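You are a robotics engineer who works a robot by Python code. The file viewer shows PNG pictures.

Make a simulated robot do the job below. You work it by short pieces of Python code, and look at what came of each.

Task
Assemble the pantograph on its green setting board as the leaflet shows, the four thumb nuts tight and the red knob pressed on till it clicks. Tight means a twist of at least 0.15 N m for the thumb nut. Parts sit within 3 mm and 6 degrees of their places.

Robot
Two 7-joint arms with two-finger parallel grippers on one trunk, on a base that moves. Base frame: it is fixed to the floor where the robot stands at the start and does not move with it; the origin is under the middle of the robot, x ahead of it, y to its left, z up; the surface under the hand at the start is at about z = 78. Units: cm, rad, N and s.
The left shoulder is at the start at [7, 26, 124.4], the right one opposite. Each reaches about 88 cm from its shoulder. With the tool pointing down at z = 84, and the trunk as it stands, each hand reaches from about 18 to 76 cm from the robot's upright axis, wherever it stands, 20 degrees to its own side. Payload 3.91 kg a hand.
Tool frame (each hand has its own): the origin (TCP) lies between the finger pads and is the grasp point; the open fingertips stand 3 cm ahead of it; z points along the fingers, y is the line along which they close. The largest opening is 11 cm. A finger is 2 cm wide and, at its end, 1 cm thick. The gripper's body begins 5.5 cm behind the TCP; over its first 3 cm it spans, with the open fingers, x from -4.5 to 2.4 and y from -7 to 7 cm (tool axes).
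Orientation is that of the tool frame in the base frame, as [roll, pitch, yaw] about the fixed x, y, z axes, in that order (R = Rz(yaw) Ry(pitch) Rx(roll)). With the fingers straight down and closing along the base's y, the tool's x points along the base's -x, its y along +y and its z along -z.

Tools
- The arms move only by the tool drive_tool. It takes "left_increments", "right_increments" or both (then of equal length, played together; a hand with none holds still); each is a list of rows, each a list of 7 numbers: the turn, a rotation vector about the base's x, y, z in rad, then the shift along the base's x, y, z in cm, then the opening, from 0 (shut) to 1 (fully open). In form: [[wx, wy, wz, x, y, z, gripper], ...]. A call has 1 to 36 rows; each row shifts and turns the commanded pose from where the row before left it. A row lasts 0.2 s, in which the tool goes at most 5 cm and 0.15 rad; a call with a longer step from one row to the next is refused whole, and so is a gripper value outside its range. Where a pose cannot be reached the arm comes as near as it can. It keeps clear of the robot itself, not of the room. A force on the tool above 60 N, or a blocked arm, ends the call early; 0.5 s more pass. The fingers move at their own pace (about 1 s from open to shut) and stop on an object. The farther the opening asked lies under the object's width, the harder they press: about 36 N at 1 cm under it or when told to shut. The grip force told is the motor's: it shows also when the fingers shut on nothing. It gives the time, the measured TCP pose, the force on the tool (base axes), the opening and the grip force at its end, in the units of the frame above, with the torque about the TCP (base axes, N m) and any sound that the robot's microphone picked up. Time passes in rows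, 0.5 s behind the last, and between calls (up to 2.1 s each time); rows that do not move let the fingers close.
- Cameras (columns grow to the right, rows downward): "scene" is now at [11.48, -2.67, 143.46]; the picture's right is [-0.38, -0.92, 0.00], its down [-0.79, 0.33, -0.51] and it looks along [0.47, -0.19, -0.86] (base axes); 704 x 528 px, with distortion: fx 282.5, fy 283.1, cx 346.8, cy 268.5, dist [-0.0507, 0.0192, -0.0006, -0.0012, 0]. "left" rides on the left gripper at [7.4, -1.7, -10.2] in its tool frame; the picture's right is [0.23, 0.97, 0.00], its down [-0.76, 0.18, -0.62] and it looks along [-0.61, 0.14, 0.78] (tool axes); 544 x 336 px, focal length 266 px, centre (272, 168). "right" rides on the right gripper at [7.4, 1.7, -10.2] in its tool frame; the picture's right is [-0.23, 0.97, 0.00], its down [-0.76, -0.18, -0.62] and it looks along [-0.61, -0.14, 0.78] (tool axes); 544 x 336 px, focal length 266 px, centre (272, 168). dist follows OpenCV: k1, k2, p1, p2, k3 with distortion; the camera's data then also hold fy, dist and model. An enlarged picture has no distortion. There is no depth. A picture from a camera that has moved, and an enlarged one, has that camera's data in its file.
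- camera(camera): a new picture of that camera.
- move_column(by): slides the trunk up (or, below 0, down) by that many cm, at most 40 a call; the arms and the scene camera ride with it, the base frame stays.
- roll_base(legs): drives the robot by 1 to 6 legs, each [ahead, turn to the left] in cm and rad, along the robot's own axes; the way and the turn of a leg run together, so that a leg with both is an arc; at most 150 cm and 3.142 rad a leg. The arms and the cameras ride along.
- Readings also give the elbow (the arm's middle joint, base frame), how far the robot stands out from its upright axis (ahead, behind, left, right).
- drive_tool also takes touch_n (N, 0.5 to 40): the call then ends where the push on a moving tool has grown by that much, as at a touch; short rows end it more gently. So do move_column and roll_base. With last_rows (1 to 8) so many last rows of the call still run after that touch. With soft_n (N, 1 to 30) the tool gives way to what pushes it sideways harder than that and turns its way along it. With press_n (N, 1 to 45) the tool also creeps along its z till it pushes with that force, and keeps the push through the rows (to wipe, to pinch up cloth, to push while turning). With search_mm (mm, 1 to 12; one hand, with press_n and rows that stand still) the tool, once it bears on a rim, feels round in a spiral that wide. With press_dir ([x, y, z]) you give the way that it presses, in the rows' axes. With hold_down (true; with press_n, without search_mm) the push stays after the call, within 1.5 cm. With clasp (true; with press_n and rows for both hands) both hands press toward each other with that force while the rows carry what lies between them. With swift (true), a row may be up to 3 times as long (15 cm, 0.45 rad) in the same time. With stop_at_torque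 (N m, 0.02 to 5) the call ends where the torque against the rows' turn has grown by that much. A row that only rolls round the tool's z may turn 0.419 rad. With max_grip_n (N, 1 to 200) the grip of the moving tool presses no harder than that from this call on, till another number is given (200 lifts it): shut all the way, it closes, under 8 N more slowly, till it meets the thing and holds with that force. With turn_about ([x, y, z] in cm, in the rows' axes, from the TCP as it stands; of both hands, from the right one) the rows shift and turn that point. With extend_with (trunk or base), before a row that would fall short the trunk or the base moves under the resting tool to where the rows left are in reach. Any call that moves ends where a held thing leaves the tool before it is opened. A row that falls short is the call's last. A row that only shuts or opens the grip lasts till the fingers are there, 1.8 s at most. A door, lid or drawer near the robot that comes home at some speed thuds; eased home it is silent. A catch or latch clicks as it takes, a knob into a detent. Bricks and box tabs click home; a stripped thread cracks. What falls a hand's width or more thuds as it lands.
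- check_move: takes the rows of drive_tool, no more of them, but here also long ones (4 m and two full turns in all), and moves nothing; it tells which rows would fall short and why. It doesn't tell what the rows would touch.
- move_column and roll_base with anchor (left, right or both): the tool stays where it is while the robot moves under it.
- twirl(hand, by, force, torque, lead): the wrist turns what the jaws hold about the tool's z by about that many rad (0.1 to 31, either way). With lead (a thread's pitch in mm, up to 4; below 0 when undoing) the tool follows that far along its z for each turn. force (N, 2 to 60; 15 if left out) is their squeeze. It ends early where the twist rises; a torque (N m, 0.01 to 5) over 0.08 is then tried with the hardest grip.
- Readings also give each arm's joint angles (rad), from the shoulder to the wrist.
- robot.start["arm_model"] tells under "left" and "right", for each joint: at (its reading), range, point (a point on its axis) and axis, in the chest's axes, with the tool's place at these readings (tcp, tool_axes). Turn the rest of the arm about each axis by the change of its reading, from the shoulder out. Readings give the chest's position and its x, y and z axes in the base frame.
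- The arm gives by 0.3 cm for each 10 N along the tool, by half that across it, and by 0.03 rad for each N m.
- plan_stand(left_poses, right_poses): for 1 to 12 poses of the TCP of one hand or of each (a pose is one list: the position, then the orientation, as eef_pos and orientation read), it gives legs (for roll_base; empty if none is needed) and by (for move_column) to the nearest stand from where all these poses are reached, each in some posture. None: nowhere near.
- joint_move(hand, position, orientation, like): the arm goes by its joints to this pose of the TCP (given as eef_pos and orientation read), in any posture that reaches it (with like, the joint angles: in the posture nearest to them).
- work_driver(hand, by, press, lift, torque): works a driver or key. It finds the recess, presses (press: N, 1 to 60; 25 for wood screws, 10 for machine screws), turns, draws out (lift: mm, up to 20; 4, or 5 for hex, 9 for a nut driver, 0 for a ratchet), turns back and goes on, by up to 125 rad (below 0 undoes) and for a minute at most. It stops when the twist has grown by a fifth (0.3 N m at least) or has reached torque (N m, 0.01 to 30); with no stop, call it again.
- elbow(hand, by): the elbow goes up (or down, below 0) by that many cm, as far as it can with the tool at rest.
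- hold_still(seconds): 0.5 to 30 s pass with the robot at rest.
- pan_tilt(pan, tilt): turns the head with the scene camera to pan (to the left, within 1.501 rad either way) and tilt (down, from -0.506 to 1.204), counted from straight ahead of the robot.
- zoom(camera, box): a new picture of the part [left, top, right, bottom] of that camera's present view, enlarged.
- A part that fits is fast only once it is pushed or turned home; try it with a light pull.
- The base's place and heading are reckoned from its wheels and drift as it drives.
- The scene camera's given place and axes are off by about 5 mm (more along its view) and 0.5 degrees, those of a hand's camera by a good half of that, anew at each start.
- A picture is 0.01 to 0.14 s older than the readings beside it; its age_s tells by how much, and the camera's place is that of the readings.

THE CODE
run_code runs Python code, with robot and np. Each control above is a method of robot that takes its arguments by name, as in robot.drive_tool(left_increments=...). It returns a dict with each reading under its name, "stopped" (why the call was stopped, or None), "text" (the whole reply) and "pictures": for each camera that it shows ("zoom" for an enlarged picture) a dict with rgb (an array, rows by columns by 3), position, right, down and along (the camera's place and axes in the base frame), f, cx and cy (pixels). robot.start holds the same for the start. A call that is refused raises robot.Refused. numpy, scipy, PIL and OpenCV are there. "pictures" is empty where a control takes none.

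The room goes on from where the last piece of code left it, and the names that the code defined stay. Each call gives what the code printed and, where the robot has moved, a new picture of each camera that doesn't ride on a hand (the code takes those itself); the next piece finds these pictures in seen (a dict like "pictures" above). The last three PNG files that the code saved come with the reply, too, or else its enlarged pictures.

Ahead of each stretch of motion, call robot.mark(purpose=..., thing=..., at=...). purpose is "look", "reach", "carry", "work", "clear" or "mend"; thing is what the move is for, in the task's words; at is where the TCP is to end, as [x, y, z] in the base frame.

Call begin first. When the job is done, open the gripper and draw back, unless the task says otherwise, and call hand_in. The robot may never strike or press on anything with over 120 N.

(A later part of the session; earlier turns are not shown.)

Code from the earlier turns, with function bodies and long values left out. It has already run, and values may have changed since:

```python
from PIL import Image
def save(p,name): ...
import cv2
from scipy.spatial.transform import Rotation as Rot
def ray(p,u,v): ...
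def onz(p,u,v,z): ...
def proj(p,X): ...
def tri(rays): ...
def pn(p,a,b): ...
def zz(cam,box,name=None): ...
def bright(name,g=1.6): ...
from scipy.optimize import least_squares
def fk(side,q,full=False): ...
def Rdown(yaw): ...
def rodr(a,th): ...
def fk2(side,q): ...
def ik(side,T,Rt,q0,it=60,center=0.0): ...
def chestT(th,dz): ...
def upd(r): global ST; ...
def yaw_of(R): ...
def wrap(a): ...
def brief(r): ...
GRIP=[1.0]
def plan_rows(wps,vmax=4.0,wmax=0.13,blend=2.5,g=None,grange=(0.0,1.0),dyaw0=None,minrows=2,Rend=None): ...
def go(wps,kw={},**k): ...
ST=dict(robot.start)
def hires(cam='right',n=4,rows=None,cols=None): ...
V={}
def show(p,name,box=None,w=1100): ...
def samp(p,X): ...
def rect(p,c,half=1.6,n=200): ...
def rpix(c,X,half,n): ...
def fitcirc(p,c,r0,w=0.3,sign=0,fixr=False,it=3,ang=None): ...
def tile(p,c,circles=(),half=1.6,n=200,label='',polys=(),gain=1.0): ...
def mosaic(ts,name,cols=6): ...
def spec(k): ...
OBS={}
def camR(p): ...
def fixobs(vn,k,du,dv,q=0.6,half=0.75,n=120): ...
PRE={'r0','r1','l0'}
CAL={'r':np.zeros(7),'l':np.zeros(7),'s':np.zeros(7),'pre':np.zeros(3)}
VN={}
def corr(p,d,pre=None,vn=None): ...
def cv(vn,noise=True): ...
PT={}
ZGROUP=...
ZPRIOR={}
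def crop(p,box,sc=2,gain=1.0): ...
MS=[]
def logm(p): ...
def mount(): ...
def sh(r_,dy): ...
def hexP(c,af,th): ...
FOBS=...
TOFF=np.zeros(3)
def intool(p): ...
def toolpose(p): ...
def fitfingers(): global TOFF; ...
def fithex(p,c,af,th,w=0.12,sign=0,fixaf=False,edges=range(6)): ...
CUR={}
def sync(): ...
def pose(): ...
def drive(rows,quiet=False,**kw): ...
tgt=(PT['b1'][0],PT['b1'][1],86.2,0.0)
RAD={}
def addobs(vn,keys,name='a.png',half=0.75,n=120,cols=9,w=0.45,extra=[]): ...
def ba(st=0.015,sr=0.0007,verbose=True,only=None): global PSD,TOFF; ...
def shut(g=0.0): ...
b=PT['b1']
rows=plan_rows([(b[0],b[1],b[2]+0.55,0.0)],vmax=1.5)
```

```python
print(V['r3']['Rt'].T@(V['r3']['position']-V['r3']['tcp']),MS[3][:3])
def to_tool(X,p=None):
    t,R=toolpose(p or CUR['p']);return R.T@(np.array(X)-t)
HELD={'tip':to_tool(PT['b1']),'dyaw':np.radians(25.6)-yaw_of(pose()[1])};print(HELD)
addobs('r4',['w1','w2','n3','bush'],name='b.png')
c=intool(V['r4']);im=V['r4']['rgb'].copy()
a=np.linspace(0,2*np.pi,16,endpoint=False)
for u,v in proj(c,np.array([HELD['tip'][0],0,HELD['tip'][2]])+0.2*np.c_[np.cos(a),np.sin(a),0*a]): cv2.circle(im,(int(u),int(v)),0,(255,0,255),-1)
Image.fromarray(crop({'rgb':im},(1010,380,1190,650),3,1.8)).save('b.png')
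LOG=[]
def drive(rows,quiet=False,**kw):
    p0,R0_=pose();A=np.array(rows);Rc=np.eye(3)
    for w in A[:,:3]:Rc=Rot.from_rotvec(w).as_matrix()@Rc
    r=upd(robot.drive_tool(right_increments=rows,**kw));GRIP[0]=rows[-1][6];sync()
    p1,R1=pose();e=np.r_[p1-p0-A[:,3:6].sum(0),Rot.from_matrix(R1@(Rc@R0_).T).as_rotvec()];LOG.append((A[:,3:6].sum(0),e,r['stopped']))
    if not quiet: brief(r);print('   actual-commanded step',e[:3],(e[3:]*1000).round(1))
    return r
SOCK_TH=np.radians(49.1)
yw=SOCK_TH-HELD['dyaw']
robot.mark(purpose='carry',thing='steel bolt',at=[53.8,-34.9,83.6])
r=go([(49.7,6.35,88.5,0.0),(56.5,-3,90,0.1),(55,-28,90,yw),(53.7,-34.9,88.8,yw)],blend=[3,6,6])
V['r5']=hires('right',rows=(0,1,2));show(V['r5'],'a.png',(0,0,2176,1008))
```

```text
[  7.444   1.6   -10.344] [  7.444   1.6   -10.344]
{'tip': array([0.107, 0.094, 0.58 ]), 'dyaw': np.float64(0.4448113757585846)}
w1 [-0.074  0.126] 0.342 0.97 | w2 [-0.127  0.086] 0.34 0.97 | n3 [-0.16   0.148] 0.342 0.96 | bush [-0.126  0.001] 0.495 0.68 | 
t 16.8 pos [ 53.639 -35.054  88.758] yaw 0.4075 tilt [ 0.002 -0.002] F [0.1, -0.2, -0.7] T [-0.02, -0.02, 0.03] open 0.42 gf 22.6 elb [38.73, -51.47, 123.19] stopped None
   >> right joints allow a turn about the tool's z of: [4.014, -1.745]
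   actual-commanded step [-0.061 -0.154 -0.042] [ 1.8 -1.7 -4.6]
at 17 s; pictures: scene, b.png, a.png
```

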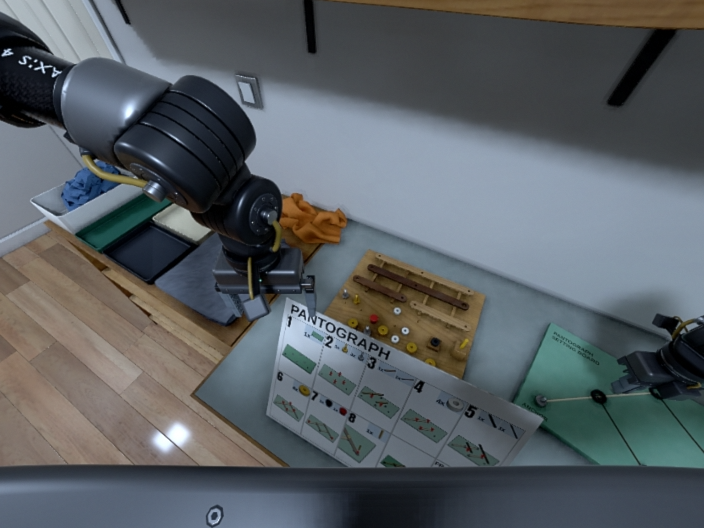

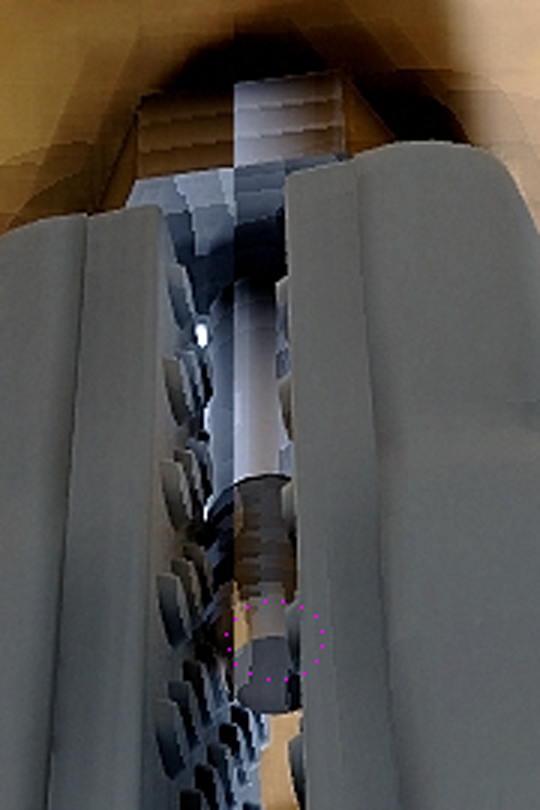

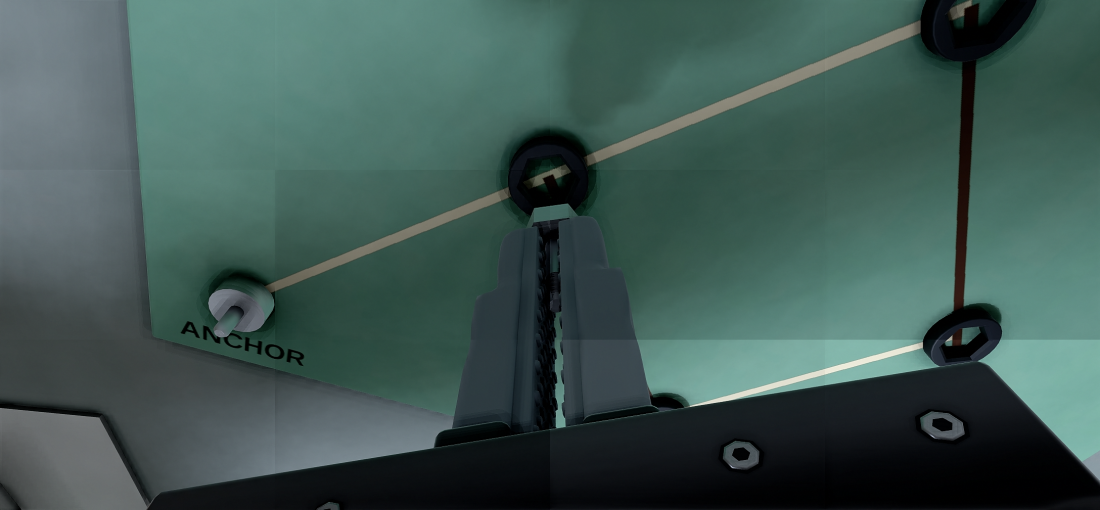

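```python
ba(st=0.08,sr=0.002)
for vn in ('r2','r3','r4','r5'):
    t,R=toolpose(V[vn]);n=VN.get(vn,np.zeros(6));print(vn,'reading',V[vn]['tcp'],'cam',t,'BA',t+n[:3],'| rot reading-cam',(Rot.from_matrix(V[vn]['Rt']@R.T).as_rotvec()*1000).round(1))
print({k:PT[k] for k in ('w1','b1','n1','anchor')})
ts=[]
for k,uv in {'j1':(547,180),'j3':(962,337),'top':(978,12)}.items():
    cc=onz(cv('r5'),uv[0]*2176/1100,uv[1]*2176/1100,80.0);print(k,cc);ts.append(tile(cv('r5'),cc,half=2.0,n=360,label=k,gain=3))
mosaic(ts,'a.png',3)
```

```text
cost 5.6 n 69 cal r [-0.1303, -0.048, 0.1108, -0.0019, 0.0012, 0.0024, 0.0001] +- [0.0481, 0.0598, 0.069, 0.0021, 0.0018, 0.0012] TOFF [ 0.011  0.008 -0.003  0.961  0.075]
l0 rms 0.51 noise [ 0.005 -0.003  0.004] [0.1 0.2 0.3] []
r0 rms 0.48 noise [-0.017  0.016 -0.023] [-0.2  0.2 -0.2] []
r1 rms 0.26 noise [ 0.014 -0.014  0.038] [ 0.3 -0.3 -0. ] []
r2 rms 0.31 noise [-0.028  0.037 -0.011] [-0.4 -0.4 -0. ] []
r3 rms 0.21 noise [ 0.008 -0.012  0.063] [0.4 1.2 0. ] []
r4 rms 0.09 noise [ 0.018 -0.025 -0.069] [-0.3 -0.2  0.1] []
r2 reading [49.12  5.37 92.18] cam [49.288  5.233 92.091] BA [49.26   5.271 92.08 ] | rot reading-cam [ 0.7  0.6 -1.8]
r3 reading [49.7   6.14 86.25] cam [49.754  6.207 86.21 ] BA [49.763  6.195 86.273] | rot reading-cam [0.6 0.2 1.2]
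r4 reading [49.57  6.32 83.09] cam [49.657  6.385 83.112] BA [49.674  6.36  83.043] | rot reading-cam [ 0.  -0.4 -1.3]
r5 reading [ 53.72 -35.    88.65] cam [ 53.579 -35.055  88.765] BA [ 53.579 -35.055  88.765] | rot reading-cam [-0.8  1.   1.5]
{'w1': array([52.52 , 13.958, 79.537]), 'b1': array([49.775,  6.275, 82.633]), 'n1': array([42.501,  1.304, 80.04 ]), 'anchor': array([ 46.068, -22.997,  82.517])}
j1 [ 53.356 -34.818  80.   ]
j3 [ 49.416 -54.522  80.   ]
top [ 60.876 -46.846  80.   ]
at 17 s; pictures: a.png
```

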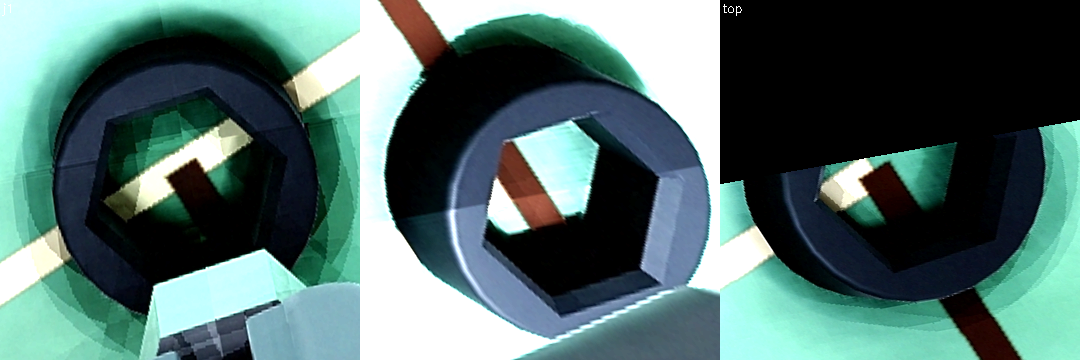

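```python
def hexobs(vn,k,c,edges=range(6),fixaf=False,af=2.05,w=0.15,p=None,gain=3):
    p=p or cv(vn);o=fithex(p,c,af,SOCK_TH,w=w,edges=edges,fixaf=fixaf)
    print(vn,k,o[0],'af %.3f th %.1f q %.2f'%(o[1],np.degrees(o[2]),o[3]))
    OBS[(vn,k)]=(proj(cv(vn),o[0])[0],max(o[3],0.5));return tile(p,o[0],polys=[hexP(*o[:3])],half=1.7,n=260,label=vn+k,gain=gain)
ts=[]
# edge e has its normal at 79+60e degrees
ts.append(hexobs('r5','s_j1',[53.356-0.05,-34.818-0.07,80],edges=(0,1,3,4,5)))
ts.append(hexobs('r5','s_j3',[49.416-0.35,-54.522-0.33,80]))
ts.append(hexobs('r5','s_top',[60.876+0.05,-46.846-0.05,80],edges=(1,2,3),fixaf=True))
for k,(u,v),d in [('j1',(753,360),(0.2,-0.1)),('brass',(478,164),(0.05,0)),('j3',(351,373),(0.15,-0.15))]:
    cc=onz(cv('r0'),u*1200/1100,80+v*1200/1100,80.0);ts.append(hexobs('r0','s_'+k,cc+np.r_[d,0]))
c2,r2,q=fitcirc(cv('r5'),onz(cv('r5'),219*2176/1100,331*2176/1100,82.5),0.16,w=0.5);print(c2,r2,q);ts.append(tile(cv('r5'),c2,[(c2,r2)],half=0.8,n=260))
mosaic(ts,'a.png',4)
```

```text
r5 s_j1 [ 53.229 -34.886  80.   ] af 2.060 th 48.3 q 0.90
r5 s_j3 [ 48.989 -54.863  80.   ] af 2.008 th 48.2 q 0.40
r5 s_top [ 60.999 -47.024  80.   ] af 2.050 th 48.0 q 0.76
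r0 s_j1 [ 53.909 -35.017  80.   ] af 1.989 th 49.0 q 0.67
r0 s_brass [ 42.104 -42.873  80.   ] af 1.888 th 47.9 q 0.50
r0 s_j3 [ 49.87  -54.818  80.   ] af 2.010 th 48.5 q 0.86
[ 46.035 -23.148  82.5  ] 0.17463200066040996 0.75
at 17 s; pictures: a.png
```

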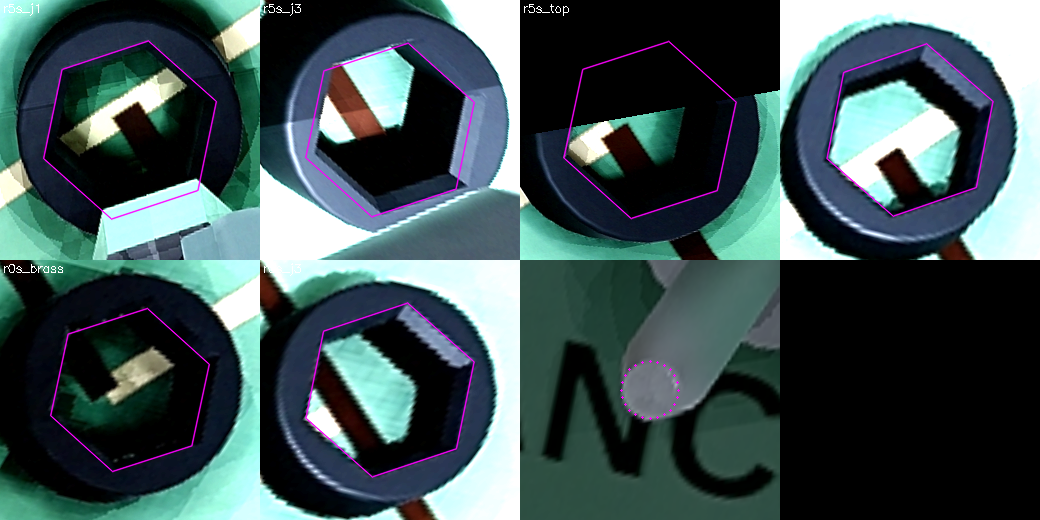

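```python
OBS[('r5','anchor')]=(proj(cv('r5'),c2)[0],0.8)
ts=[]
def re(vn,k,d=(0,0),**kw):
    c=onz(cv(vn),*OBS[(vn,k)][0],80.8)+np.r_[d,0];ts.append(hexobs(vn,k,c,af=2.0,w=0.09,**kw))
re('r5','s_j1',edges=(0,1,3,4,5));re('r5','s_j3',(0,-0.08));re('r5','s_top',edges=(1,2,3),fixaf=True);re('r0','s_j1');re('r0','s_brass',(0,-0.05),fixaf=True);re('r0','s_j3')
mosaic(ts,'a.png',3)
ZGROUP['s']=['s_j1','s_j3','s_top','s_brass']
for k in ZGROUP['s']:ZPRIOR[k]=(80.8,2.0)
ba(st=0.06,sr=0.001,only=['r0','r5'])
for k in ZGROUP['s']+['anchor']:print(k,PT[k],PSD[k])
for a,b in [('anchor','s_j1'),('s_j1','s_top'),('s_top','s_j3'),('s_j3','s_brass'),('s_brass','s_j1')]:
    d=PT[b]-PT[a];print(a,b,round(np.linalg.norm(d[:2]),3),round(np.degrees(np.arctan2(d[1],d[0])),2))
```

```text
r5 s_j1 [ 53.554 -34.83   80.8  ] af 1.973 th 48.3 q 0.96
r5 s_j3 [ 49.547 -54.101  80.8  ] af 1.966 th 48.1 q 0.87
r5 s_top [ 61.015 -46.447  80.8  ] af 2.000 th 48.3 q 0.98
r0 s_j1 [ 53.543 -34.696  80.8  ] af 1.953 th 48.9 q 0.73
r0 s_brass [ 42.038 -42.458  80.8  ] af 2.000 th 48.7 q 0.73
r0 s_j3 [ 49.578 -54.132  80.8  ] af 1.974 th 48.6 q 0.89
cost 7.9 n 76 cal r [-0.1327, -0.0621, 0.0949, -0.0021, 0.0013, 0.0029, -0.0001] +- [0.043, 0.0576, 0.0666, 0.0018, 0.0014, 0.001] TOFF [ 0.026  0.012 -0.001  0.962  0.078]
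r0 rms 0.41 noise [-0.021  0.01  -0.019] [ 0.2  0.1 -0.1] []
r5 rms 0.12 noise [0.017 0.014 0.018] [-0.  -0.   0.1] []
s_j1 [ 53.528 -34.824  80.671] [0.071 0.063 0.125]
s_j3 [ 49.48  -54.266  80.672] [0.09  0.124 0.125]
s_top [ 61.048 -46.543  80.672] [0.071 0.1   0.126]
s_brass [ 41.952 -42.573  80.672] [0.099 0.105 0.126]
anchor [ 45.997 -23.069  82.432] [0.074 0.069 0.112]
anchor s_j1 13.96 -57.35
s_j1 s_top 13.925 -57.31
s_top s_j3 13.909 -146.27
s_j3 s_brass 13.907 122.77
s_brass s_j1 13.93 33.8
at 17 s; pictures: a.png
```

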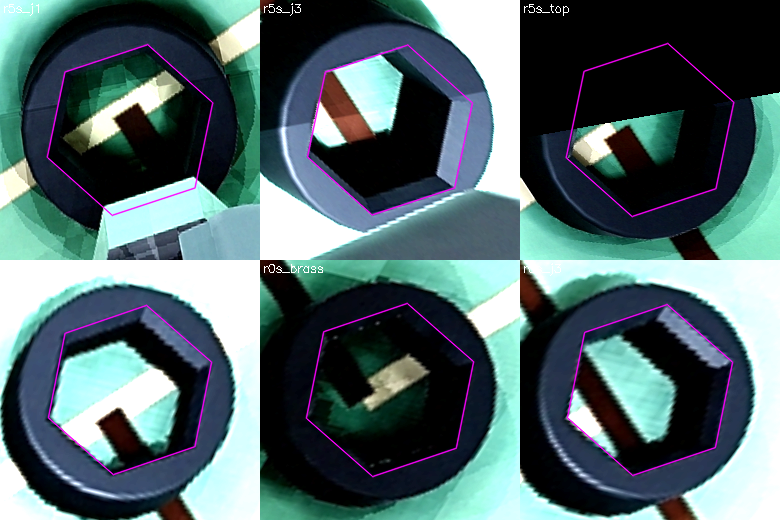

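```python
def fuse(p):
    if 'raw' not in p: p['raw']=(np.array(p['position'],float),Rot.from_matrix(camR(p)).as_matrix())
    o,Rc=p['raw'];t,R=mount();Rt=Rc@R.T;T=o-Rt@t
    Rm=Rot.from_rotvec(0.5*Rot.from_matrix(p['Rt']@Rt.T).as_rotvec()).as_matrix()@Rt;Tm=0.5*(T+p['tcp'])
    Rn=Rm@R;p.update(position=Tm+Rm@t,right=Rn[:,0],down=Rn[:,1],along=Rn[:,2]);return p
def sync():
    p=robot.camera(camera='right')['pictures']['right']
    p['tcp']=np.array(ST['right_eef_pos'],float);p['Rt']=Rot.from_euler('xyz',ST['right_orientation']).as_matrix()
    logm(p);CUR['p']=fuse(p);CUR['vn']=None;return p
def pose(vn=None):
    vn=vn or CUR.get('vn');t,R=toolpose(V[vn] if vn else CUR['p'])
    if vn in VN: n=VN[vn];return t+n[:3],Rot.from_rotvec(n[3:]).as_matrix()@R
    return t,R
def snap(rows=(0,1,2),cols=None):
    vn='r%d'%sum(k[0]=='r' for k in V);V[vn]=fuse(hires('right',rows=rows,cols=cols));CUR['vn']=vn;return vn
for k in V:
    if k[0]=='r':fuse(V[k])
DIST=[('anchor','s_j1'),('s_j1','s_top'),('s_top','s_j3'),('s_j3','s_brass'),('s_brass','s_j1'),('ld_L','ld_M'),('ld_M','ld_R'),('ll_L','ll_M'),('ll_M','ll_R'),('sd_L','sd_R'),('sl_L','sl_R')]
import inspect
def ba(st=0.05,sr=0.0008,verbose=True,only=None):
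    global PSD,TOFF
    for k in V:
        if k[0]=='r':fuse(V[k])
    O=[(vn,k,uv,q) for (vn,k),(uv,q) in OBS.items() if q>=0.45]
    keys=sorted({k for _,k,_,_ in O});vns=sorted({v for v,_,_,_ in O});ki={k:i for i,k in enumerate(keys)}
    for k in keys:
        if k not in PT:
            vn,_,uv,_=[o for o in O if o[1]==k][0];PT[k]=onz(cv(vn),*uv,ZPRIOR.get(k,(spec(k)[0],))[0])
    x0=np.r_[CAL['r'],CAL['l'],CAL['s'],CAL['pre'],TOFF,0.96,0.069,np.concatenate([VN.get(v,np.zeros(6)) for v in vns]),np.concatenate([PT[k] for k in keys])]
    byv={v:[(ki[k],uv,q) for vn,k,uv,q in O if vn==v] for v in vns}
    byv={v:(np.array([a[0] for a in l]),np.array([a[1] for a in l]),np.array([a[2] for a in l])) for v,l in byv.items()}
    sc=np.r_[[0.3]*3,[0.005]*3,0.001];VV={v:{k:V[v][k] for k in V[v] if k!='rgb'} for v in vns}
    mt,mR=mount();cm=dict(position=mt,right=mR[:,0],down=mR[:,1],along=mR[:,2],f=1064.4,cx=1088.,cy=672.)
    Fuv=np.array([o[0] for o in FOBS]);Fs=np.array([o[1:] for o in FOBS],float)
    nv=len(vns);DI=np.array([(ki[a],ki[b]) for a,b in DIST if a in ki and b in ki])
    ZG=[[ki[k] for k in g if k in ki] for g in ZGROUP.values()];zp=np.array([ZPRIOR.get(k,(81,20)) for k in keys])
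    def unpack(x):
        return dict(r=x[:7],l=x[7:14],s=x[14:21],pre=x[21:24]),x[29:29+6*nv].reshape(-1,6),x[29+6*nv:].reshape(-1,3)
    cache={}
    def f(x,raw=False):
        C,N,P=unpack(x);res=[];rw={}
        for i,v in enumerate(vns):
            key=(v,C[v[0]].tobytes(),C['pre'].tobytes(),N[i].tobytes())
            if key not in cache: cache[key]=corr(VV[v],C[v[0]],C['pre'] if v in PRE else None,N[i])
            p=cache[key];idx,uv,q=byv[v]
            e=(proj(p,P[idx])-uv)*1064.4/p['f'];rw[v]=e
            e=e/(0.6+3*(1-q))[:,None];n=np.linalg.norm(e,axis=1,keepdims=True)+1e-9
            res.append((e*np.sqrt(np.log1p((n/2)**2))*2/n).ravel())
        if raw:return rw
        res+=[C['r']/sc,C['l']/sc,C['s']/(sc*1.7),C['pre']/np.array([.5,.5,.01]),(N/np.r_[[st]*3,[sr]*3]).ravel()]
        F=x[24:27]+np.c_[Fs[:,0]*x[27],Fs[:,1]*(Fs[:,2]/2+x[28]),np.full(len(Fs),2.97)]
        res+=[((proj(corr(cm,C['r']),F)-Fuv)/1.2).ravel(),x[24:27]/np.hypot(0.1/np.sqrt(len(MS)),np.array([0.02,0.01,0.04])),[(x[27]-0.97)/0.03,(x[28]-0.04)/0.04]]
        for g in ZG:
            if len(g)>1:z=P[g,2];res.append((z-z.mean())/0.01)
        res+=[(P[:,2]-zp[:,0])/zp[:,1],(np.linalg.norm((P[DI[:,0]]-P[DI[:,1]])[:,:2],axis=1)-14)/0.008]
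        return np.concatenate(res)
    s_=least_squares(f,x0,x_scale='jac',max_nfev=15)
    C,N,P=unpack(s_.x);CAL.update({k:v.copy() for k,v in C.items()});TOFF=s_.x[24:27].copy()
    for v,n in zip(vns,N):VN[v]=n.copy()
    for k,x in zip(keys,P):PT[k]=x.copy()
    cov=np.linalg.pinv(s_.jac.T@s_.jac);sd=np.sqrt(np.diag(cov))
    PSD=dict(zip(keys,unpack(sd)[2]))
    if verbose:
        print('cost %.1f'%s_.cost,'n',len(O),'cal r',CAL['r'].round(4).tolist(),'TOFF',s_.x[24:29])
        for v,e in f(s_.x,True).items():
            if only is not None and v not in only: continue
            n=np.linalg.norm(e,axis=1);print(v,'rms %.2f'%np.sqrt((n**2).mean()),'noise',VN[v][:3],(VN[v][3:]*1000).round(1),[(keys[i],round(float(a),1)) for i,a in zip(byv[v][0],n) if a>2.5])
ba();CUR['vn']='r5'
for k in ZGROUP['s']+['anchor','b1','w1']:print(k,PT[k],PSD[k])
t4,R4=pose('r4');HELD['tip']=R4.T@(PT['b1']-t4);print(HELD,pose()[0])
c=intool(V['r4']);o,d=ray(c,1010+271/3,380+674/3);print('tip seen',o+d*(HELD['tip'][2]-o[2])/d[2])
# thickness of the head from its front face
Image.fromarray(crop(V['r5'],(1020,380,1180,480),6,1.5)).save('a.png')
```

```text
cost 9.8 n 76 cal r [-0.1511, -0.0645, 0.1019, -0.0024, 0.0021, 0.0025, -0.0003] TOFF [ 0.024  0.004 -0.001  0.962  0.077]
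l0 rms 0.55 noise [0.001 0.    0.003] [0.  0.  0.1] []
r0 rms 0.60 noise [-0.015  0.006  0.02 ] [ 0.1  0.  -0.7] []
r1 rms 0.39 noise [ 0.013 -0.006  0.005] [ 0.3 -0.1  0.6] []
r2 rms 0.31 noise [ 0.011 -0.03  -0.039] [-0.3 -0.3  0.2] []
r3 rms 0.28 noise [-0.015  0.028  0.046] [ 0.1  0.4 -0.5] []
r4 rms 0.25 noise [ 0.013  0.005 -0.057] [-0.1 -0.1  0.1] []
r5 rms 0.37 noise [-0.009 -0.002  0.022] [0.1 0.  0.3] []
s_j1 [ 53.528 -34.818  80.523] [0.056 0.049 0.082]
s_j3 [ 49.484 -54.388  80.523] [0.068 0.053 0.082]
s_top [ 61.109 -46.587  80.523] [0.062 0.051 0.082]
s_brass [ 41.903 -42.618  80.523] [0.061 0.055 0.082]
anchor [ 45.953 -23.044  82.328] [0.054 0.051 0.088]
b1 [49.723  6.286 82.594] [0.049 0.042 0.083]
w1 [52.478 13.988 79.492] [0.048 0.05  0.086]
{'tip': array([0.079, 0.075, 0.449]), 'dyaw': np.float64(0.4448113757585846)} [ 53.657 -35.022  88.73 ]
tip seen [ 0.037 -0.017  0.449]
at 17 s; pictures: a.png
```

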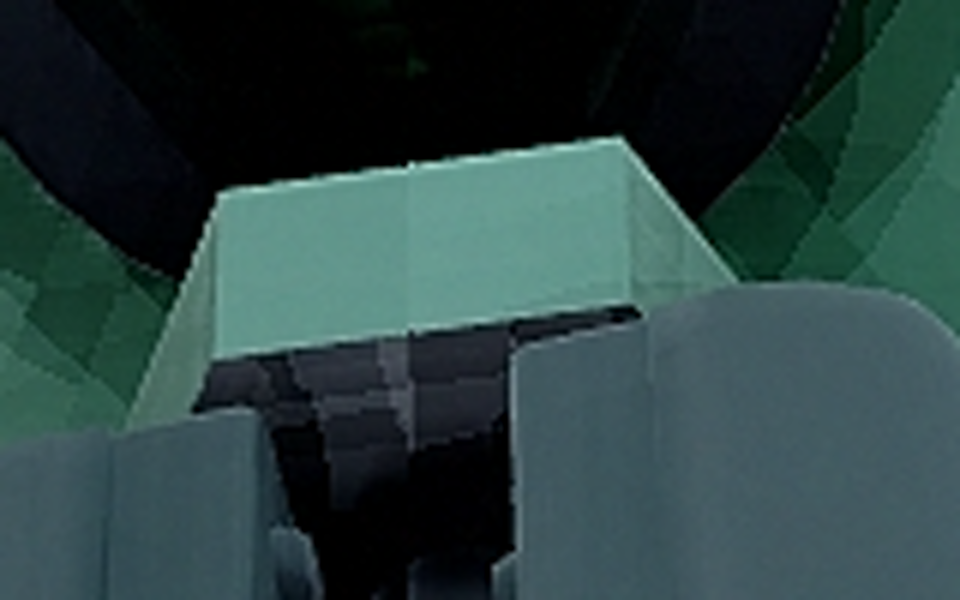

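```python
c=intool(V['r5'])
for z in (4.15,4.25):
    A_,B_=onz(c,1020+217/6,380+192/6,z),onz(c,1020+623/6,380+137/6,z);d=B_-A_;n=np.array([d[1],-d[0],0])/np.linalg.norm(d)
    print(z,A_,B_,np.linalg.norm(d),'centre',(A_+B_)/2-n*0.85,'normal deg (tool)',np.degrees(np.arctan2(n[1],n[0])))
print(onz(c,1020+213/6,380+362/6,3.55),onz(c,1020+630/6,380+305/6,3.55))
print('expected normal (tool)',-(np.degrees(HELD['dyaw'])-30))
```

```text
4.15 [ 0.965 -0.416  4.15 ] [0.877 0.569 4.15 ] 0.9890670534655945 centre [0.074 0.001 4.15 ] normal deg (tool) 5.065641148389635
4.25 [ 0.92 -0.43  4.25] [0.832 0.562 4.25 ] 0.9959299994680478 centre [ 0.029 -0.009  4.25 ] normal deg (tool) 5.065641148389714
[ 0.818 -0.451  3.55 ] [0.734 0.537 3.55 ]
expected normal (tool) 4.514185489625326
at 17 s; pictures: none, as the robot has not moved
```

```python
def down(dz,step=0.15,g=None):
    n=int(np.ceil(abs(dz)/step-1e-6));return [[0,0,0,0,0,-dz/n,GRIP[0] if g is None else g] for _ in range(n)]
def aim(X,off,yw): return np.array(X[:2])-(Rdown(yw)@np.r_[off[:2],0])[:2]
yw=0.408;xy=aim(PT['s_j1'],(0.05,0),yw)
rows=plan_rows([(*xy,85.2,yw)],vmax=1.5)+down(1.35,0.17)
r=drive(rows,touch_n=5)
vn=snap(rows=(0,1,2));show(V[vn],'a.png',(700,200,1500,700),w=800)
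```

```text
t 20.7 pos [ 53.593 -34.855  84.081] yaw 0.4080 tilt [-0.006  0.001] F [-1.8, -3.5, 0.5] T [-0.12, 0.05, 0.01] open 0.42 gf 22.6 elb [40.86, -50.19, 122.89] stopped stopped in row 12 (right hand): the force on the tool changed by as much as was asked; the commanded pose now lies on the row's line, as far along as the tool got
   >> right joints allow a turn about the tool's z of: [4.014, -1.745] | stopped in row 12 (right hand): the force on the tool changed by as much as was asked; the commanded pose now lies on the row's line, as far along as the tool got
   actual-commanded step [ 0.111 -0.017  0.231] [-5.7  1.4 -0. ]
at 21 s; pictures: scene, a.png
```

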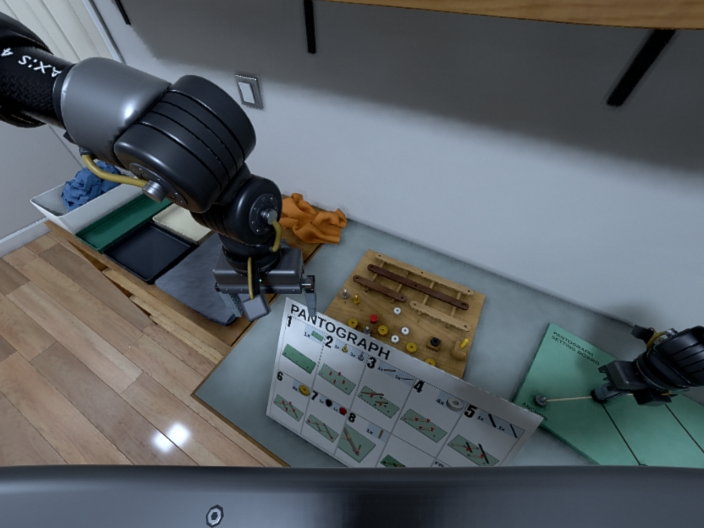

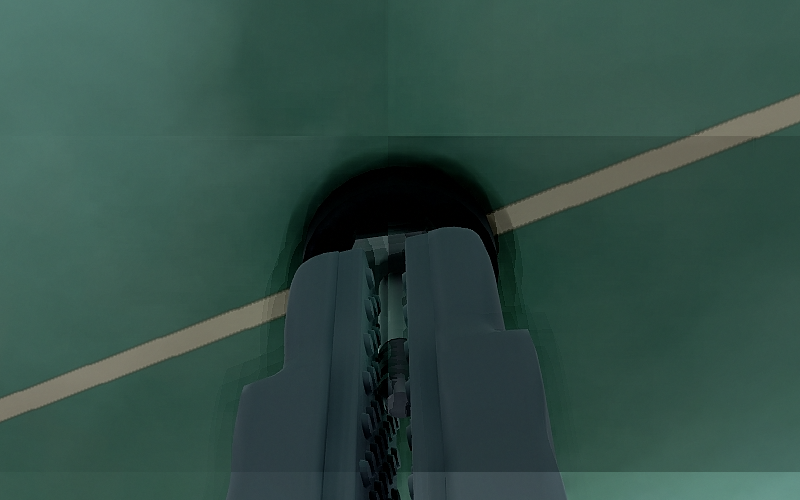

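```python
def plan_rows(wps,vmax=4.5,wmax=0.13,blend=2.5,g=None,grange=(0.0,1.0),dyaw0=None,minrows=2,Rend=None,ramp=6.0,vend=0.0):
    p0,R0=pose();y0=yaw_of(R0)
    P=[np.r_[p0,y0]]
    for i,w in enumerate(wps):
        w=np.array(w,float)
        d=wrap(w[3]-P[-1][3]) if not(i==0 and dyaw0 is not None) else dyaw0
        P.append(np.r_[w[:3],P[-1][3]+d])
    P=np.array(P);sc=vmax/wmax
    def ln(a): return max(np.linalg.norm(a[:3]),abs(a[3])*sc)
    pts=[P[0]]
    for i in range(1,len(P)-1):
        a,b,c=P[i-1],P[i],P[i+1];l1,l2=ln(b-a),ln(c-b)
        bl=blend[i-1] if isinstance(blend,(list,tuple)) else blend
        b1,b2=bl if isinstance(bl,tuple) else (bl,bl)
        s=b+(a-b)*min(b1/max(l1,1e-6),0.5 if i>1 else 0.9);e=b+(c-b)*min(b2/max(l2,1e-6),0.5 if i<len(P)-2 else 0.9)
        for t in np.linspace(0,1,14): pts.append((1-t)**2*s+2*t*(1-t)*b+t*t*e)
    pts.append(P[-1]);pts=np.array(pts)
    S=np.r_[0,np.cumsum([ln(d) for d in np.diff(pts,axis=0)])]+np.arange(len(pts))*1e-9
    L=S[-1];n=minrows;acc=4.5/ramp
    while True:
        k=np.arange(n)+0.5;v=np.minimum(vmax,np.minimum(k*acc,(n-k)*acc+vend))
        if v.sum()>=L:break
        n+=1
    v=v/v.sum()*L;s=np.r_[0,np.cumsum(v)]
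    Q=np.array([np.interp(s,S,pts[:,j]) for j in range(4)]).T
    tilt0=Rot.from_matrix(R0@Rdown(y0).T).as_rotvec()
    tilt1=np.zeros(3) if Rend is None else (tilt0 if isinstance(Rend,str) else np.array(Rend,float))
    Rs=[Rot.from_rotvec(tilt0*(1-f)+tilt1*f).as_matrix()@Rdown(q[3]) for q,f in zip(Q,s/max(L,1e-9))]
    g0=GRIP[0];g1=g0 if g is None else g
    rows=[]
    for i in range(n):
        f=np.clip(((i+1)/n-grange[0])/max(grange[1]-grange[0],1e-6),0,1)
        rows.append([*map(float,Rot.from_matrix(Rs[i+1]@Rs[i].T).as_rotvec()),*map(float,Q[i+1,:3]-Q[i,:3]),float(g0+(g1-g0)*f)])
    return rows
def release(w):
    GRIP[0]=w/11;return drive(shut(w/11),quiet=True)
def rise(dz):
    p,R=pose();return (p[0],p[1],p[2]+dz,yaw_of(R))
def at(z):
    p,R=pose();return (p[0],p[1],z,yaw_of(R))
robot.mark(purpose='clear',thing='steel bolt',at=[53.5,-34.8,89])
release(2.0)
b=PT['b2'];yw=np.radians(14.6-30);print(b)
robot.mark(purpose='reach',thing='steel bolt',at=[b[0],b[1],b[2]+0.5])
rows=plan_rows([at(90),(56,-4,90.5,0.05),(b[0],b[1],89.5,yw),(b[0],b[1],b[2]+0.5,yw)],blend=[(3,6),12,(6,3.0)])
print(len(rows),robot.check_move(right_increments=rows)['text'])
r=drive(rows)
vn=snap();show(V[vn],'a.png',(0,0,2176,1008))
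addobs(vn,['b2','n3','n4','w1','w2','w3','bb'],name='b.png')
```

```text
[42.694 18.321 82.595]
21 every row is in reach
t 25.8 pos [42.596 18.381 83.153] yaw -0.2656 tilt [0.002 0.005] F [-0.7, 0.3, 1.2] T [0.0, -0.01, 0.01] open 2.04 gf 0.1 elb [51.72, -1.46, 119.08] stopped None
   >> right joints allow a turn about the tool's z of: [2.269, -4.014]
   actual-commanded step [-0.098  0.06   0.058] [2.2 4.9 3.2]
b2 [-0.01   0.025] 0.197 0.78 | n3 [-0.067  0.031] 0.374 0.58 | n4 [-0.03   0.015] 0.362 0.74 | w1 [0. 0.] 0.026 1.0 | w2 [-0. -0.] 0.026 1.0 | w3 [-0.047  0.042] 0.336 1.0 | bb [-0.03  -0.033] 0.197 0.99 |
at 26 s; pictures: scene, a.png, b.png
```

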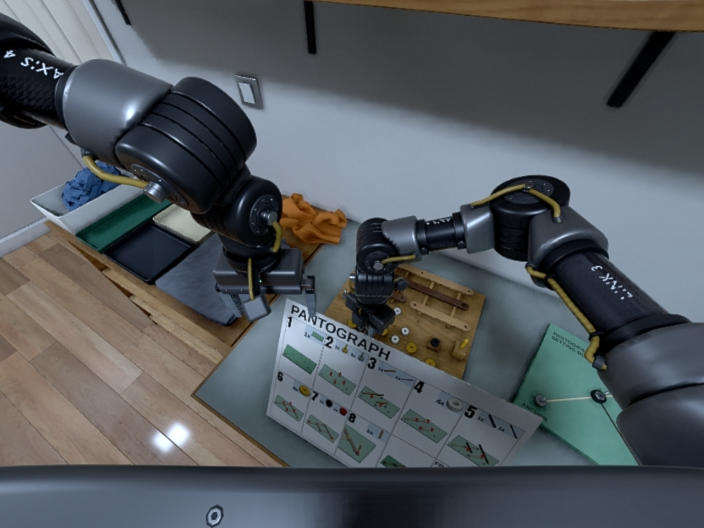

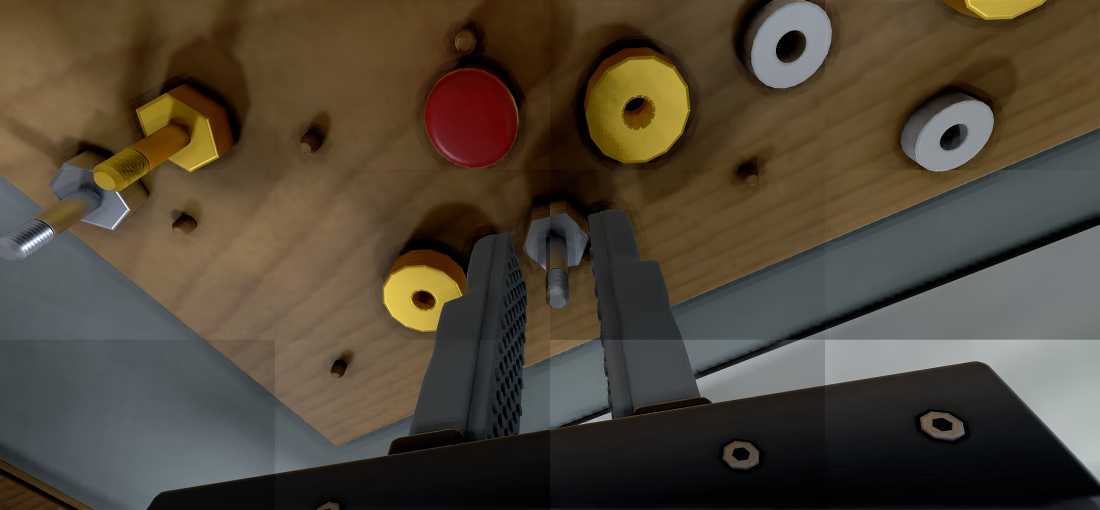

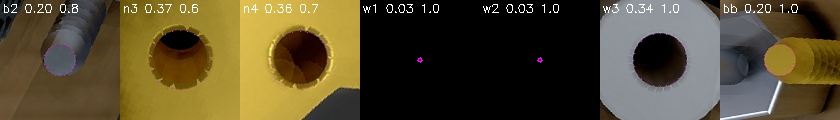

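```python
del OBS[(vn,'w1')],OBS[(vn,'w2')]
def addobs(vn,keys,name='b.png',half=0.75,n=120,cols=9,w=0.45,extra=[],pr=True):
    p=cv(vn);ts=[]
    for k in keys:
        z,r0,sg=spec(k);r0,sg=RAD.get(k,(r0,sg))
        uv=proj(p,PT[k])[0]
        if not(25<uv[0]<2150 and 25<uv[1]<985):continue
        c2,r2,q=fitcirc(p,PT[k],r0,w=w,sign=sg)
        ok=abs(r2/r0-1)<0.2 and q>0.5 and np.linalg.norm(c2-PT[k])<0.3
        if ok:OBS[(vn,k)]=(proj(p,c2)[0],q)
        if pr:print(k,(c2-PT[k])[:2],round(r2,3),round(q,2),'' if ok else 'REJ',end=' | ')
        ts.append(tile(p,c2,[(c2,r2)],half=half,n=n,label=f'{k} {r2:.2f} {q:.1f}'))
    print()
    if name and ts+extra:mosaic(ts+extra,name,min(cols,len(ts+extra)))
addobs(vn,['w4'],name=None)
def localize(vn,st=0.05,sr=0.0008,pr=True):
    O=[(k,uv,q) for (v,k),(uv,q) in OBS.items() if v==vn and q>=0.45]
    P=np.array([PT[k] for k,_,_ in O]);uv=np.array([o[1] for o in O]);q=np.array([o[2] for o in O]);b={k:V[vn][k] for k in V[vn] if k!='rgb'}
    def f(x):
        e=(proj(corr(b,CAL['r'],None,x),P)-uv)/(1.0+3*(1-q))[:,None];n=np.linalg.norm(e,axis=1,keepdims=True)+1e-9
        return np.r_[(e*np.sqrt(np.log1p((n/2)**2))*2/n).ravel(),x/np.r_[[st]*3,[sr]*3]]
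    s_=least_squares(f,np.zeros(6),x_scale=np.r_[[st]*3,[sr]*3]);VN[vn]=s_.x
    if pr:print('loc',vn,s_.x[:3],(s_.x[3:]*1000).round(1),'res',dict(zip([o[0] for o in O],np.linalg.norm(proj(cv(vn),P)-uv,axis=1).round(1).tolist())))
localize(vn)
t,R=pose();HELD={'tip':R.T@(PT['b2']-t),'dyaw':np.radians(14.6)-yaw_of(R)};print(HELD)
r=drive(shut(),max_grip_n=20)
SOCK_TH=np.radians(48.3)
def carry_bolt(sk,via):
    yw=SOCK_TH-HELD['dyaw'];X=PT[sk];xy=aim(X,(HELD['tip'][0],0),yw)
    robot.mark(purpose='carry',thing=HELD.get('name','steel bolt'),at=[*xy,84.0])
    r=go([at(90)]+[(*v,90.5,0.5*(yw+yaw_of(pose()[1]))) for v in via]+[(*xy,90,yw),(*xy,87.8,yw)],blend=[(3,6)]+[12]*len(via)+[(6,2)])
    return snap()
vn=carry_bolt('s_top',[(56,-3)]);show(V[vn],'a.png',(0,0,2176,1008))
Image.fromarray(crop(V[vn],(1020,380,1180,480),6,1.5)).save('b.png')
```

```text
w4 [-0.033  0.07 ] 0.331 0.86  | 
loc r7 [ 0.046 -0.035  0.044] [ 0.1 -0.3  1. ] res {'b2': 0.7, 'n3': 2.6, 'n4': 0.6, 'w3': 0.7, 'bb': 1.6, 'w4': 1.2}
{'tip': array([0.06 , 0.011, 0.602]), 'dyaw': np.float64(0.5193997193517953)}
t 27.9 pos [42.767 18.304 83.236] yaw -0.2699 tilt [0.001 0.006] F [-0.4, -1.0, 0.0] T [-0.03, 0.0, -0.02] open 0.41 gf 22.5 elb [51.72, -1.46, 119.08] stopped None
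   >> right joints allow a turn about the tool's z of: [2.269, -4.014]
   actual-commanded step [ 0.125 -0.041  0.039] [-1.1  1.  -5.3]
t 32.8 pos [ 60.934 -46.46   87.551] yaw 0.3225 tilt [-0.     0.001] F [-0.5, -0.5, -0.5] T [-0.02, 0.01, 0.0] open 0.41 gf 22.1 elb [39.95, -50.67, 123.31] stopped None
   >> right joints allow a turn about the tool's z of: [4.363, -1.396]
   actual-commanded step [-0.118  0.146 -0.249] [-0.   1.3 -1.1]
at 33 s; pictures: scene, a.png, b.png
```

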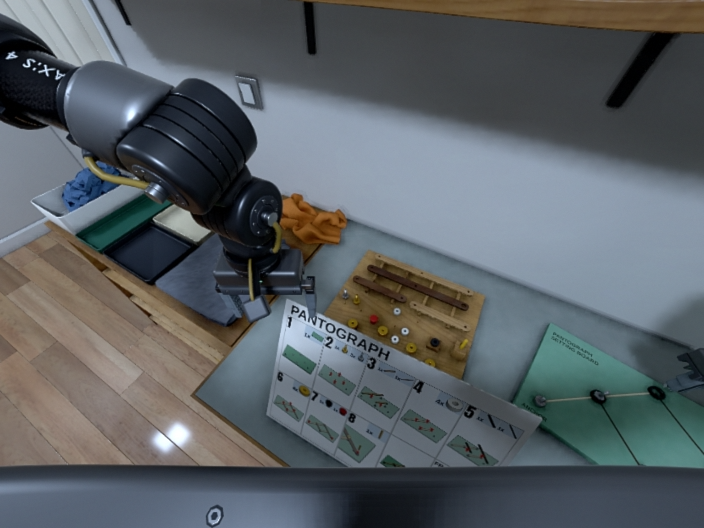

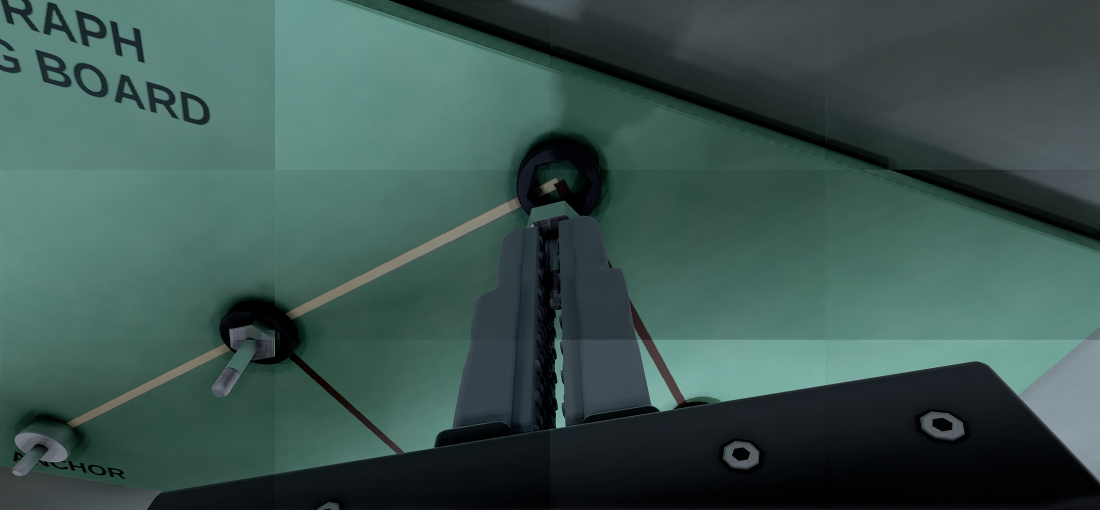

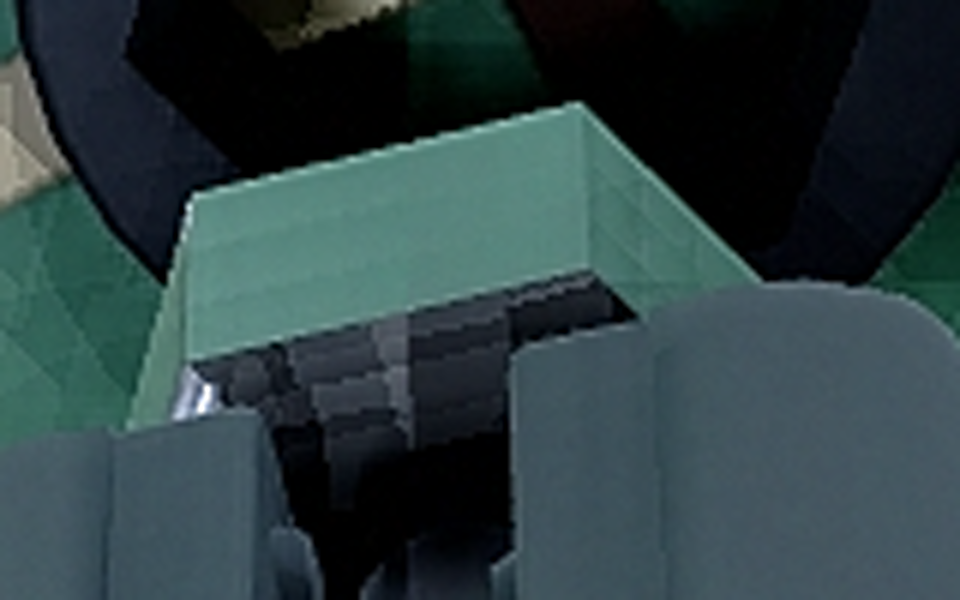

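```python
print(ST['chest position'],ST['left_eef_pos'])
def headfit(vn,A,B,z):
    c=intool(V[vn]);A_,B_=onz(c,1020+A[0]/6,380+A[1]/6,z),onz(c,1020+B[0]/6,380+B[1]/6,z);d=B_-A_;n=np.array([d[1],-d[0],0])/np.linalg.norm(d)
    ce=(A_+B_)/2-n*0.85;a=np.arctan2(n[1],n[0]);print('side %.3f'%np.linalg.norm(d),'centre',ce,'normal %.2f'%np.degrees(a));return ce,a
ce,an=headfit(vn,(192,194),(582,102),HELD['tip'][2]+3.77)
ts=[hexobs(vn,'s_top',PT['s_top'],edges=(0,1,3,4,5),af=2.0,w=0.12)]
PT['t_j1']=np.r_[PT['s_j1'][:2],83.6];RAD['t_j1']=(0.2,0);RAD['anchor']=(0.16,0)
for k in ('t_j1','anchor'):
    c2,r2,q=fitcirc(cv(vn),PT[k],RAD[k][0],w=0.6);print(k,c2-PT[k],r2,q);ts.append(tile(cv(vn),PT[k],[(c2,r2)],half=0.8,n=260,gain=2))
ts.append(tile(cv(vn),PT['s_j1'],polys=[hexP(PT['s_j1'],2.0,SOCK_TH)],half=1.7,n=260,gain=3))
mosaic(ts,'a.png',4)
```

```text
[0.0, 0.05, 124.64] [26.19, 28.51, 107.94]
side 0.981 centre [ 0.072 -0.026  4.372] normal -0.86
r8 s_top [ 61.144 -46.561  80.523] af 1.992 th 48.4 q 0.77
t_j1 [-0.005  0.085  0.   ] 0.19867035693282492 0.875
anchor [ 0.131 -0.085  0.   ] 0.18351545726049373 0.9166666666666666
at 33 s; pictures: a.png
```

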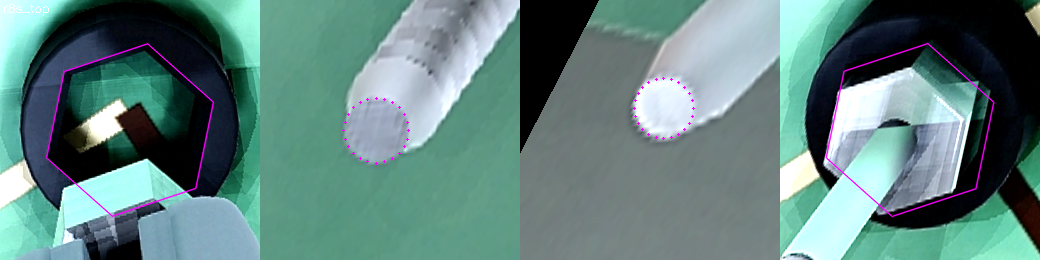

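```python
for k in ('t_j1','anchor'):
    c2,r2,q=fitcirc(cv(vn),PT[k],RAD[k][0],w=0.6);OBS[(vn,k)]=(proj(cv(vn),c2)[0],q)
ZPRIOR['t_j1']=(83.6,1.0);RAD['anchor']=(0.18,0)
ZGROUP['t']=['t_j1','t_top','t_j3','t_brass']
src=inspect.getsource if False else None
SAMEXY=[('t_'+k,'s_'+k) for k in ('j1','top','j3','brass')]
def ba(st=0.06,sr=0.0008,verbose=True,only=None):
    global PSD,TOFF
    for k in V:
        if k[0]=='r':fuse(V[k])
    O=[(vn,k,uv,q) for (vn,k),(uv,q) in OBS.items() if q>=0.45]
    keys=sorted({k for _,k,_,_ in O});vns=sorted({v for v,_,_,_ in O});ki={k:i for i,k in enumerate(keys)}
    for k in keys:
        if k not in PT:
            vn,_,uv,_=[o for o in O if o[1]==k][0];PT[k]=onz(cv(vn),*uv,ZPRIOR.get(k,(spec(k)[0],))[0])
    x0=np.r_[CAL['r'],CAL['l'],CAL['s'],CAL['pre'],TOFF,0.96,0.069,np.concatenate([VN.get(v,np.zeros(6)) for v in vns]),np.concatenate([PT[k] for k in keys])]
    byv={v:[(ki[k],uv,q) for vn,k,uv,q in O if vn==v] for v in vns}
    byv={v:(np.array([a[0] for a in l]),np.array([a[1] for a in l]),np.array([a[2] for a in l])) for v,l in byv.items()}
    sc=np.r_[[0.3]*3,[0.005]*3,0.001];VV={v:{k:V[v][k] for k in V[v] if k!='rgb'} for v in vns}
    mt,mR=mount();cm=dict(position=mt,right=mR[:,0],down=mR[:,1],along=mR[:,2],f=1064.4,cx=1088.,cy=672.)
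    Fuv=np.array([o[0] for o in FOBS]);Fs=np.array([o[1:] for o in FOBS],float)
    nv=len(vns);DI=np.array([(ki[a],ki[b]) for a,b in DIST if a in ki and b in ki]);SX=np.array([(ki[a],ki[b]) for a,b in SAMEXY if a in ki and b in ki]).reshape(-1,2)
    ZG=[[ki[k] for k in g if k in ki] for g in ZGROUP.values()];zp=np.array([ZPRIOR.get(k,(81,20)) for k in keys])
    def unpack(x):
        return dict(r=x[:7],l=x[7:14],s=x[14:21],pre=x[21:24]),x[29:29+6*nv].reshape(-1,6),x[29+6*nv:].reshape(-1,3)
    cache={};c2={}
    def f(x,raw=False):
        C,N,P=unpack(x);res=[];rw={}
        for i,v in enumerate(vns):
            key=(v,C[v[0]].tobytes(),C['pre'].tobytes(),N[i].tobytes());idx,uv,q=byv[v];k2=(key,P[idx].tobytes())
            if k2 not in c2:
                if key not in cache: cache[key]=corr(VV[v],C[v[0]],C['pre'] if v in PRE else None,N[i])
                p=cache[key]
                e0=(proj(p,P[idx])-uv)*1064.4/p['f']
                e=e0/(0.6+3*(1-q))[:,None];n=np.linalg.norm(e,axis=1,keepdims=True)+1e-9
                c2[k2]=(e0,(e*np.sqrt(np.log1p((n/2)**2))*2/n).ravel())
            rw[v]=c2[k2][0];res.append(c2[k2][1])
        if raw:return rw
        res+=[C['r']/sc,C['l']/sc,C['s']/(sc*1.7),C['pre']/np.array([.5,.5,.01]),(N/np.r_[[st]*3,[sr]*3]).ravel()]
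        F=x[24:27]+np.c_[Fs[:,0]*x[27],Fs[:,1]*(Fs[:,2]/2+x[28]),np.full(len(Fs),2.97)]
        res+=[((proj(corr(cm,C['r']),F)-Fuv)/1.2).ravel(),x[24:27]/np.hypot(0.1/np.sqrt(len(MS)),np.array([0.02,0.01,0.04])),[(x[27]-0.97)/0.03,(x[28]-0.04)/0.04]]
        for g in ZG:
            if len(g)>1:z=P[g,2];res.append((z-z.mean())/0.01)
        res+=[(P[:,2]-zp[:,0])/zp[:,1],(np.linalg.norm((P[DI[:,0]]-P[DI[:,1]])[:,:2],axis=1)-14)/0.008,((P[SX[:,0]]-P[SX[:,1]])[:,:2]/0.025).ravel()]
        return np.concatenate(res)
    s_=least_squares(f,x0,x_scale='jac',max_nfev=12)
    C,N,P=unpack(s_.x);CAL.update({k:v.copy() for k,v in C.items()});TOFF=s_.x[24:27].copy()
    for v,n in zip(vns,N):VN[v]=n.copy()
    for k,x in zip(keys,P):PT[k]=x.copy()
    cov=np.linalg.pinv(s_.jac.T@s_.jac);sd=np.sqrt(np.diag(cov))
    PSD=dict(zip(keys,unpack(sd)[2]))
    if verbose:
        print('cost %.1f'%s_.cost,'n',len(O),'cal r',CAL['r'].round(4).tolist(),'TOFF',s_.x[24:29])
        for v,e in f(s_.x,True).items():
            if only is not None and v not in only: continue
            n=np.linalg.norm(e,axis=1);print(v,'rms %.2f'%np.sqrt((n**2).mean()),'noise',VN[v][:3],(VN[v][3:]*1000).round(1),[(keys[i],round(float(a),1)) for i,a in zip(byv[v][0],n) if a>2.5])
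ba(only=[vn]);print({k:PT[k] for k in ('s_top','s_j1','t_j1','anchor')},pose()[0])
def set_bolt(sk,A,B):
    ce,an=headfit(CUR['vn'],A,B,HELD['tip'][2]+3.77)
    yw=SOCK_TH-np.pi/6+an;xy=aim(PT[sk],ce,yw);zr=PT[sk][2]+ce[2]
    print('aim',xy,yw,'rim at TCP z',zr)
    return drive(plan_rows([(*xy,zr+0.45,yw)],vmax=1.5)+down(1.35,0.17),touch_n=6)
r=set_bolt('s_top',(192,194),(582,102))
```

```text
cost 12.8 n 85 cal r [-0.1355, -0.0291, 0.0905, -0.0025, 0.0024, 0.0027, -0.0002] TOFF [ 0.023 -0.004  0.001  0.963  0.078]
r8 rms 0.40 noise [-0.012 -0.009  0.027] [0.2 0.1 0.2] []
{'s_top': array([ 61.1  , -46.591,  80.535]), 's_j1': array([ 53.522, -34.82 ,  80.535]), 't_j1': array([ 53.532, -34.807,  83.703]), 'anchor': array([ 45.934, -23.054,  82.311])} [ 60.918 -46.461  87.576]
side 0.984 centre [ 0.032 -0.004  4.372] normal -0.86
aim [ 61.071 -46.605] 0.304440822648932 rim at TCP z 84.90647062530681
t 35.7 pos [ 61.085 -46.727  84.182] yaw 0.3058 tilt [ 0.001 -0.003] F [-0.2, -1.8, 5.0] T [-0.09, 0.1, -0.01] open 0.41 gf 22.3 elb [41.24, -50.13, 122.97] stopped None
   >> right joints allow a turn about the tool's z of: [4.363, -1.571]
   actual-commanded step [ 0.014 -0.123  0.176] [ 0.8 -2.7  1.4]
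at 36 s; pictures: scene
```

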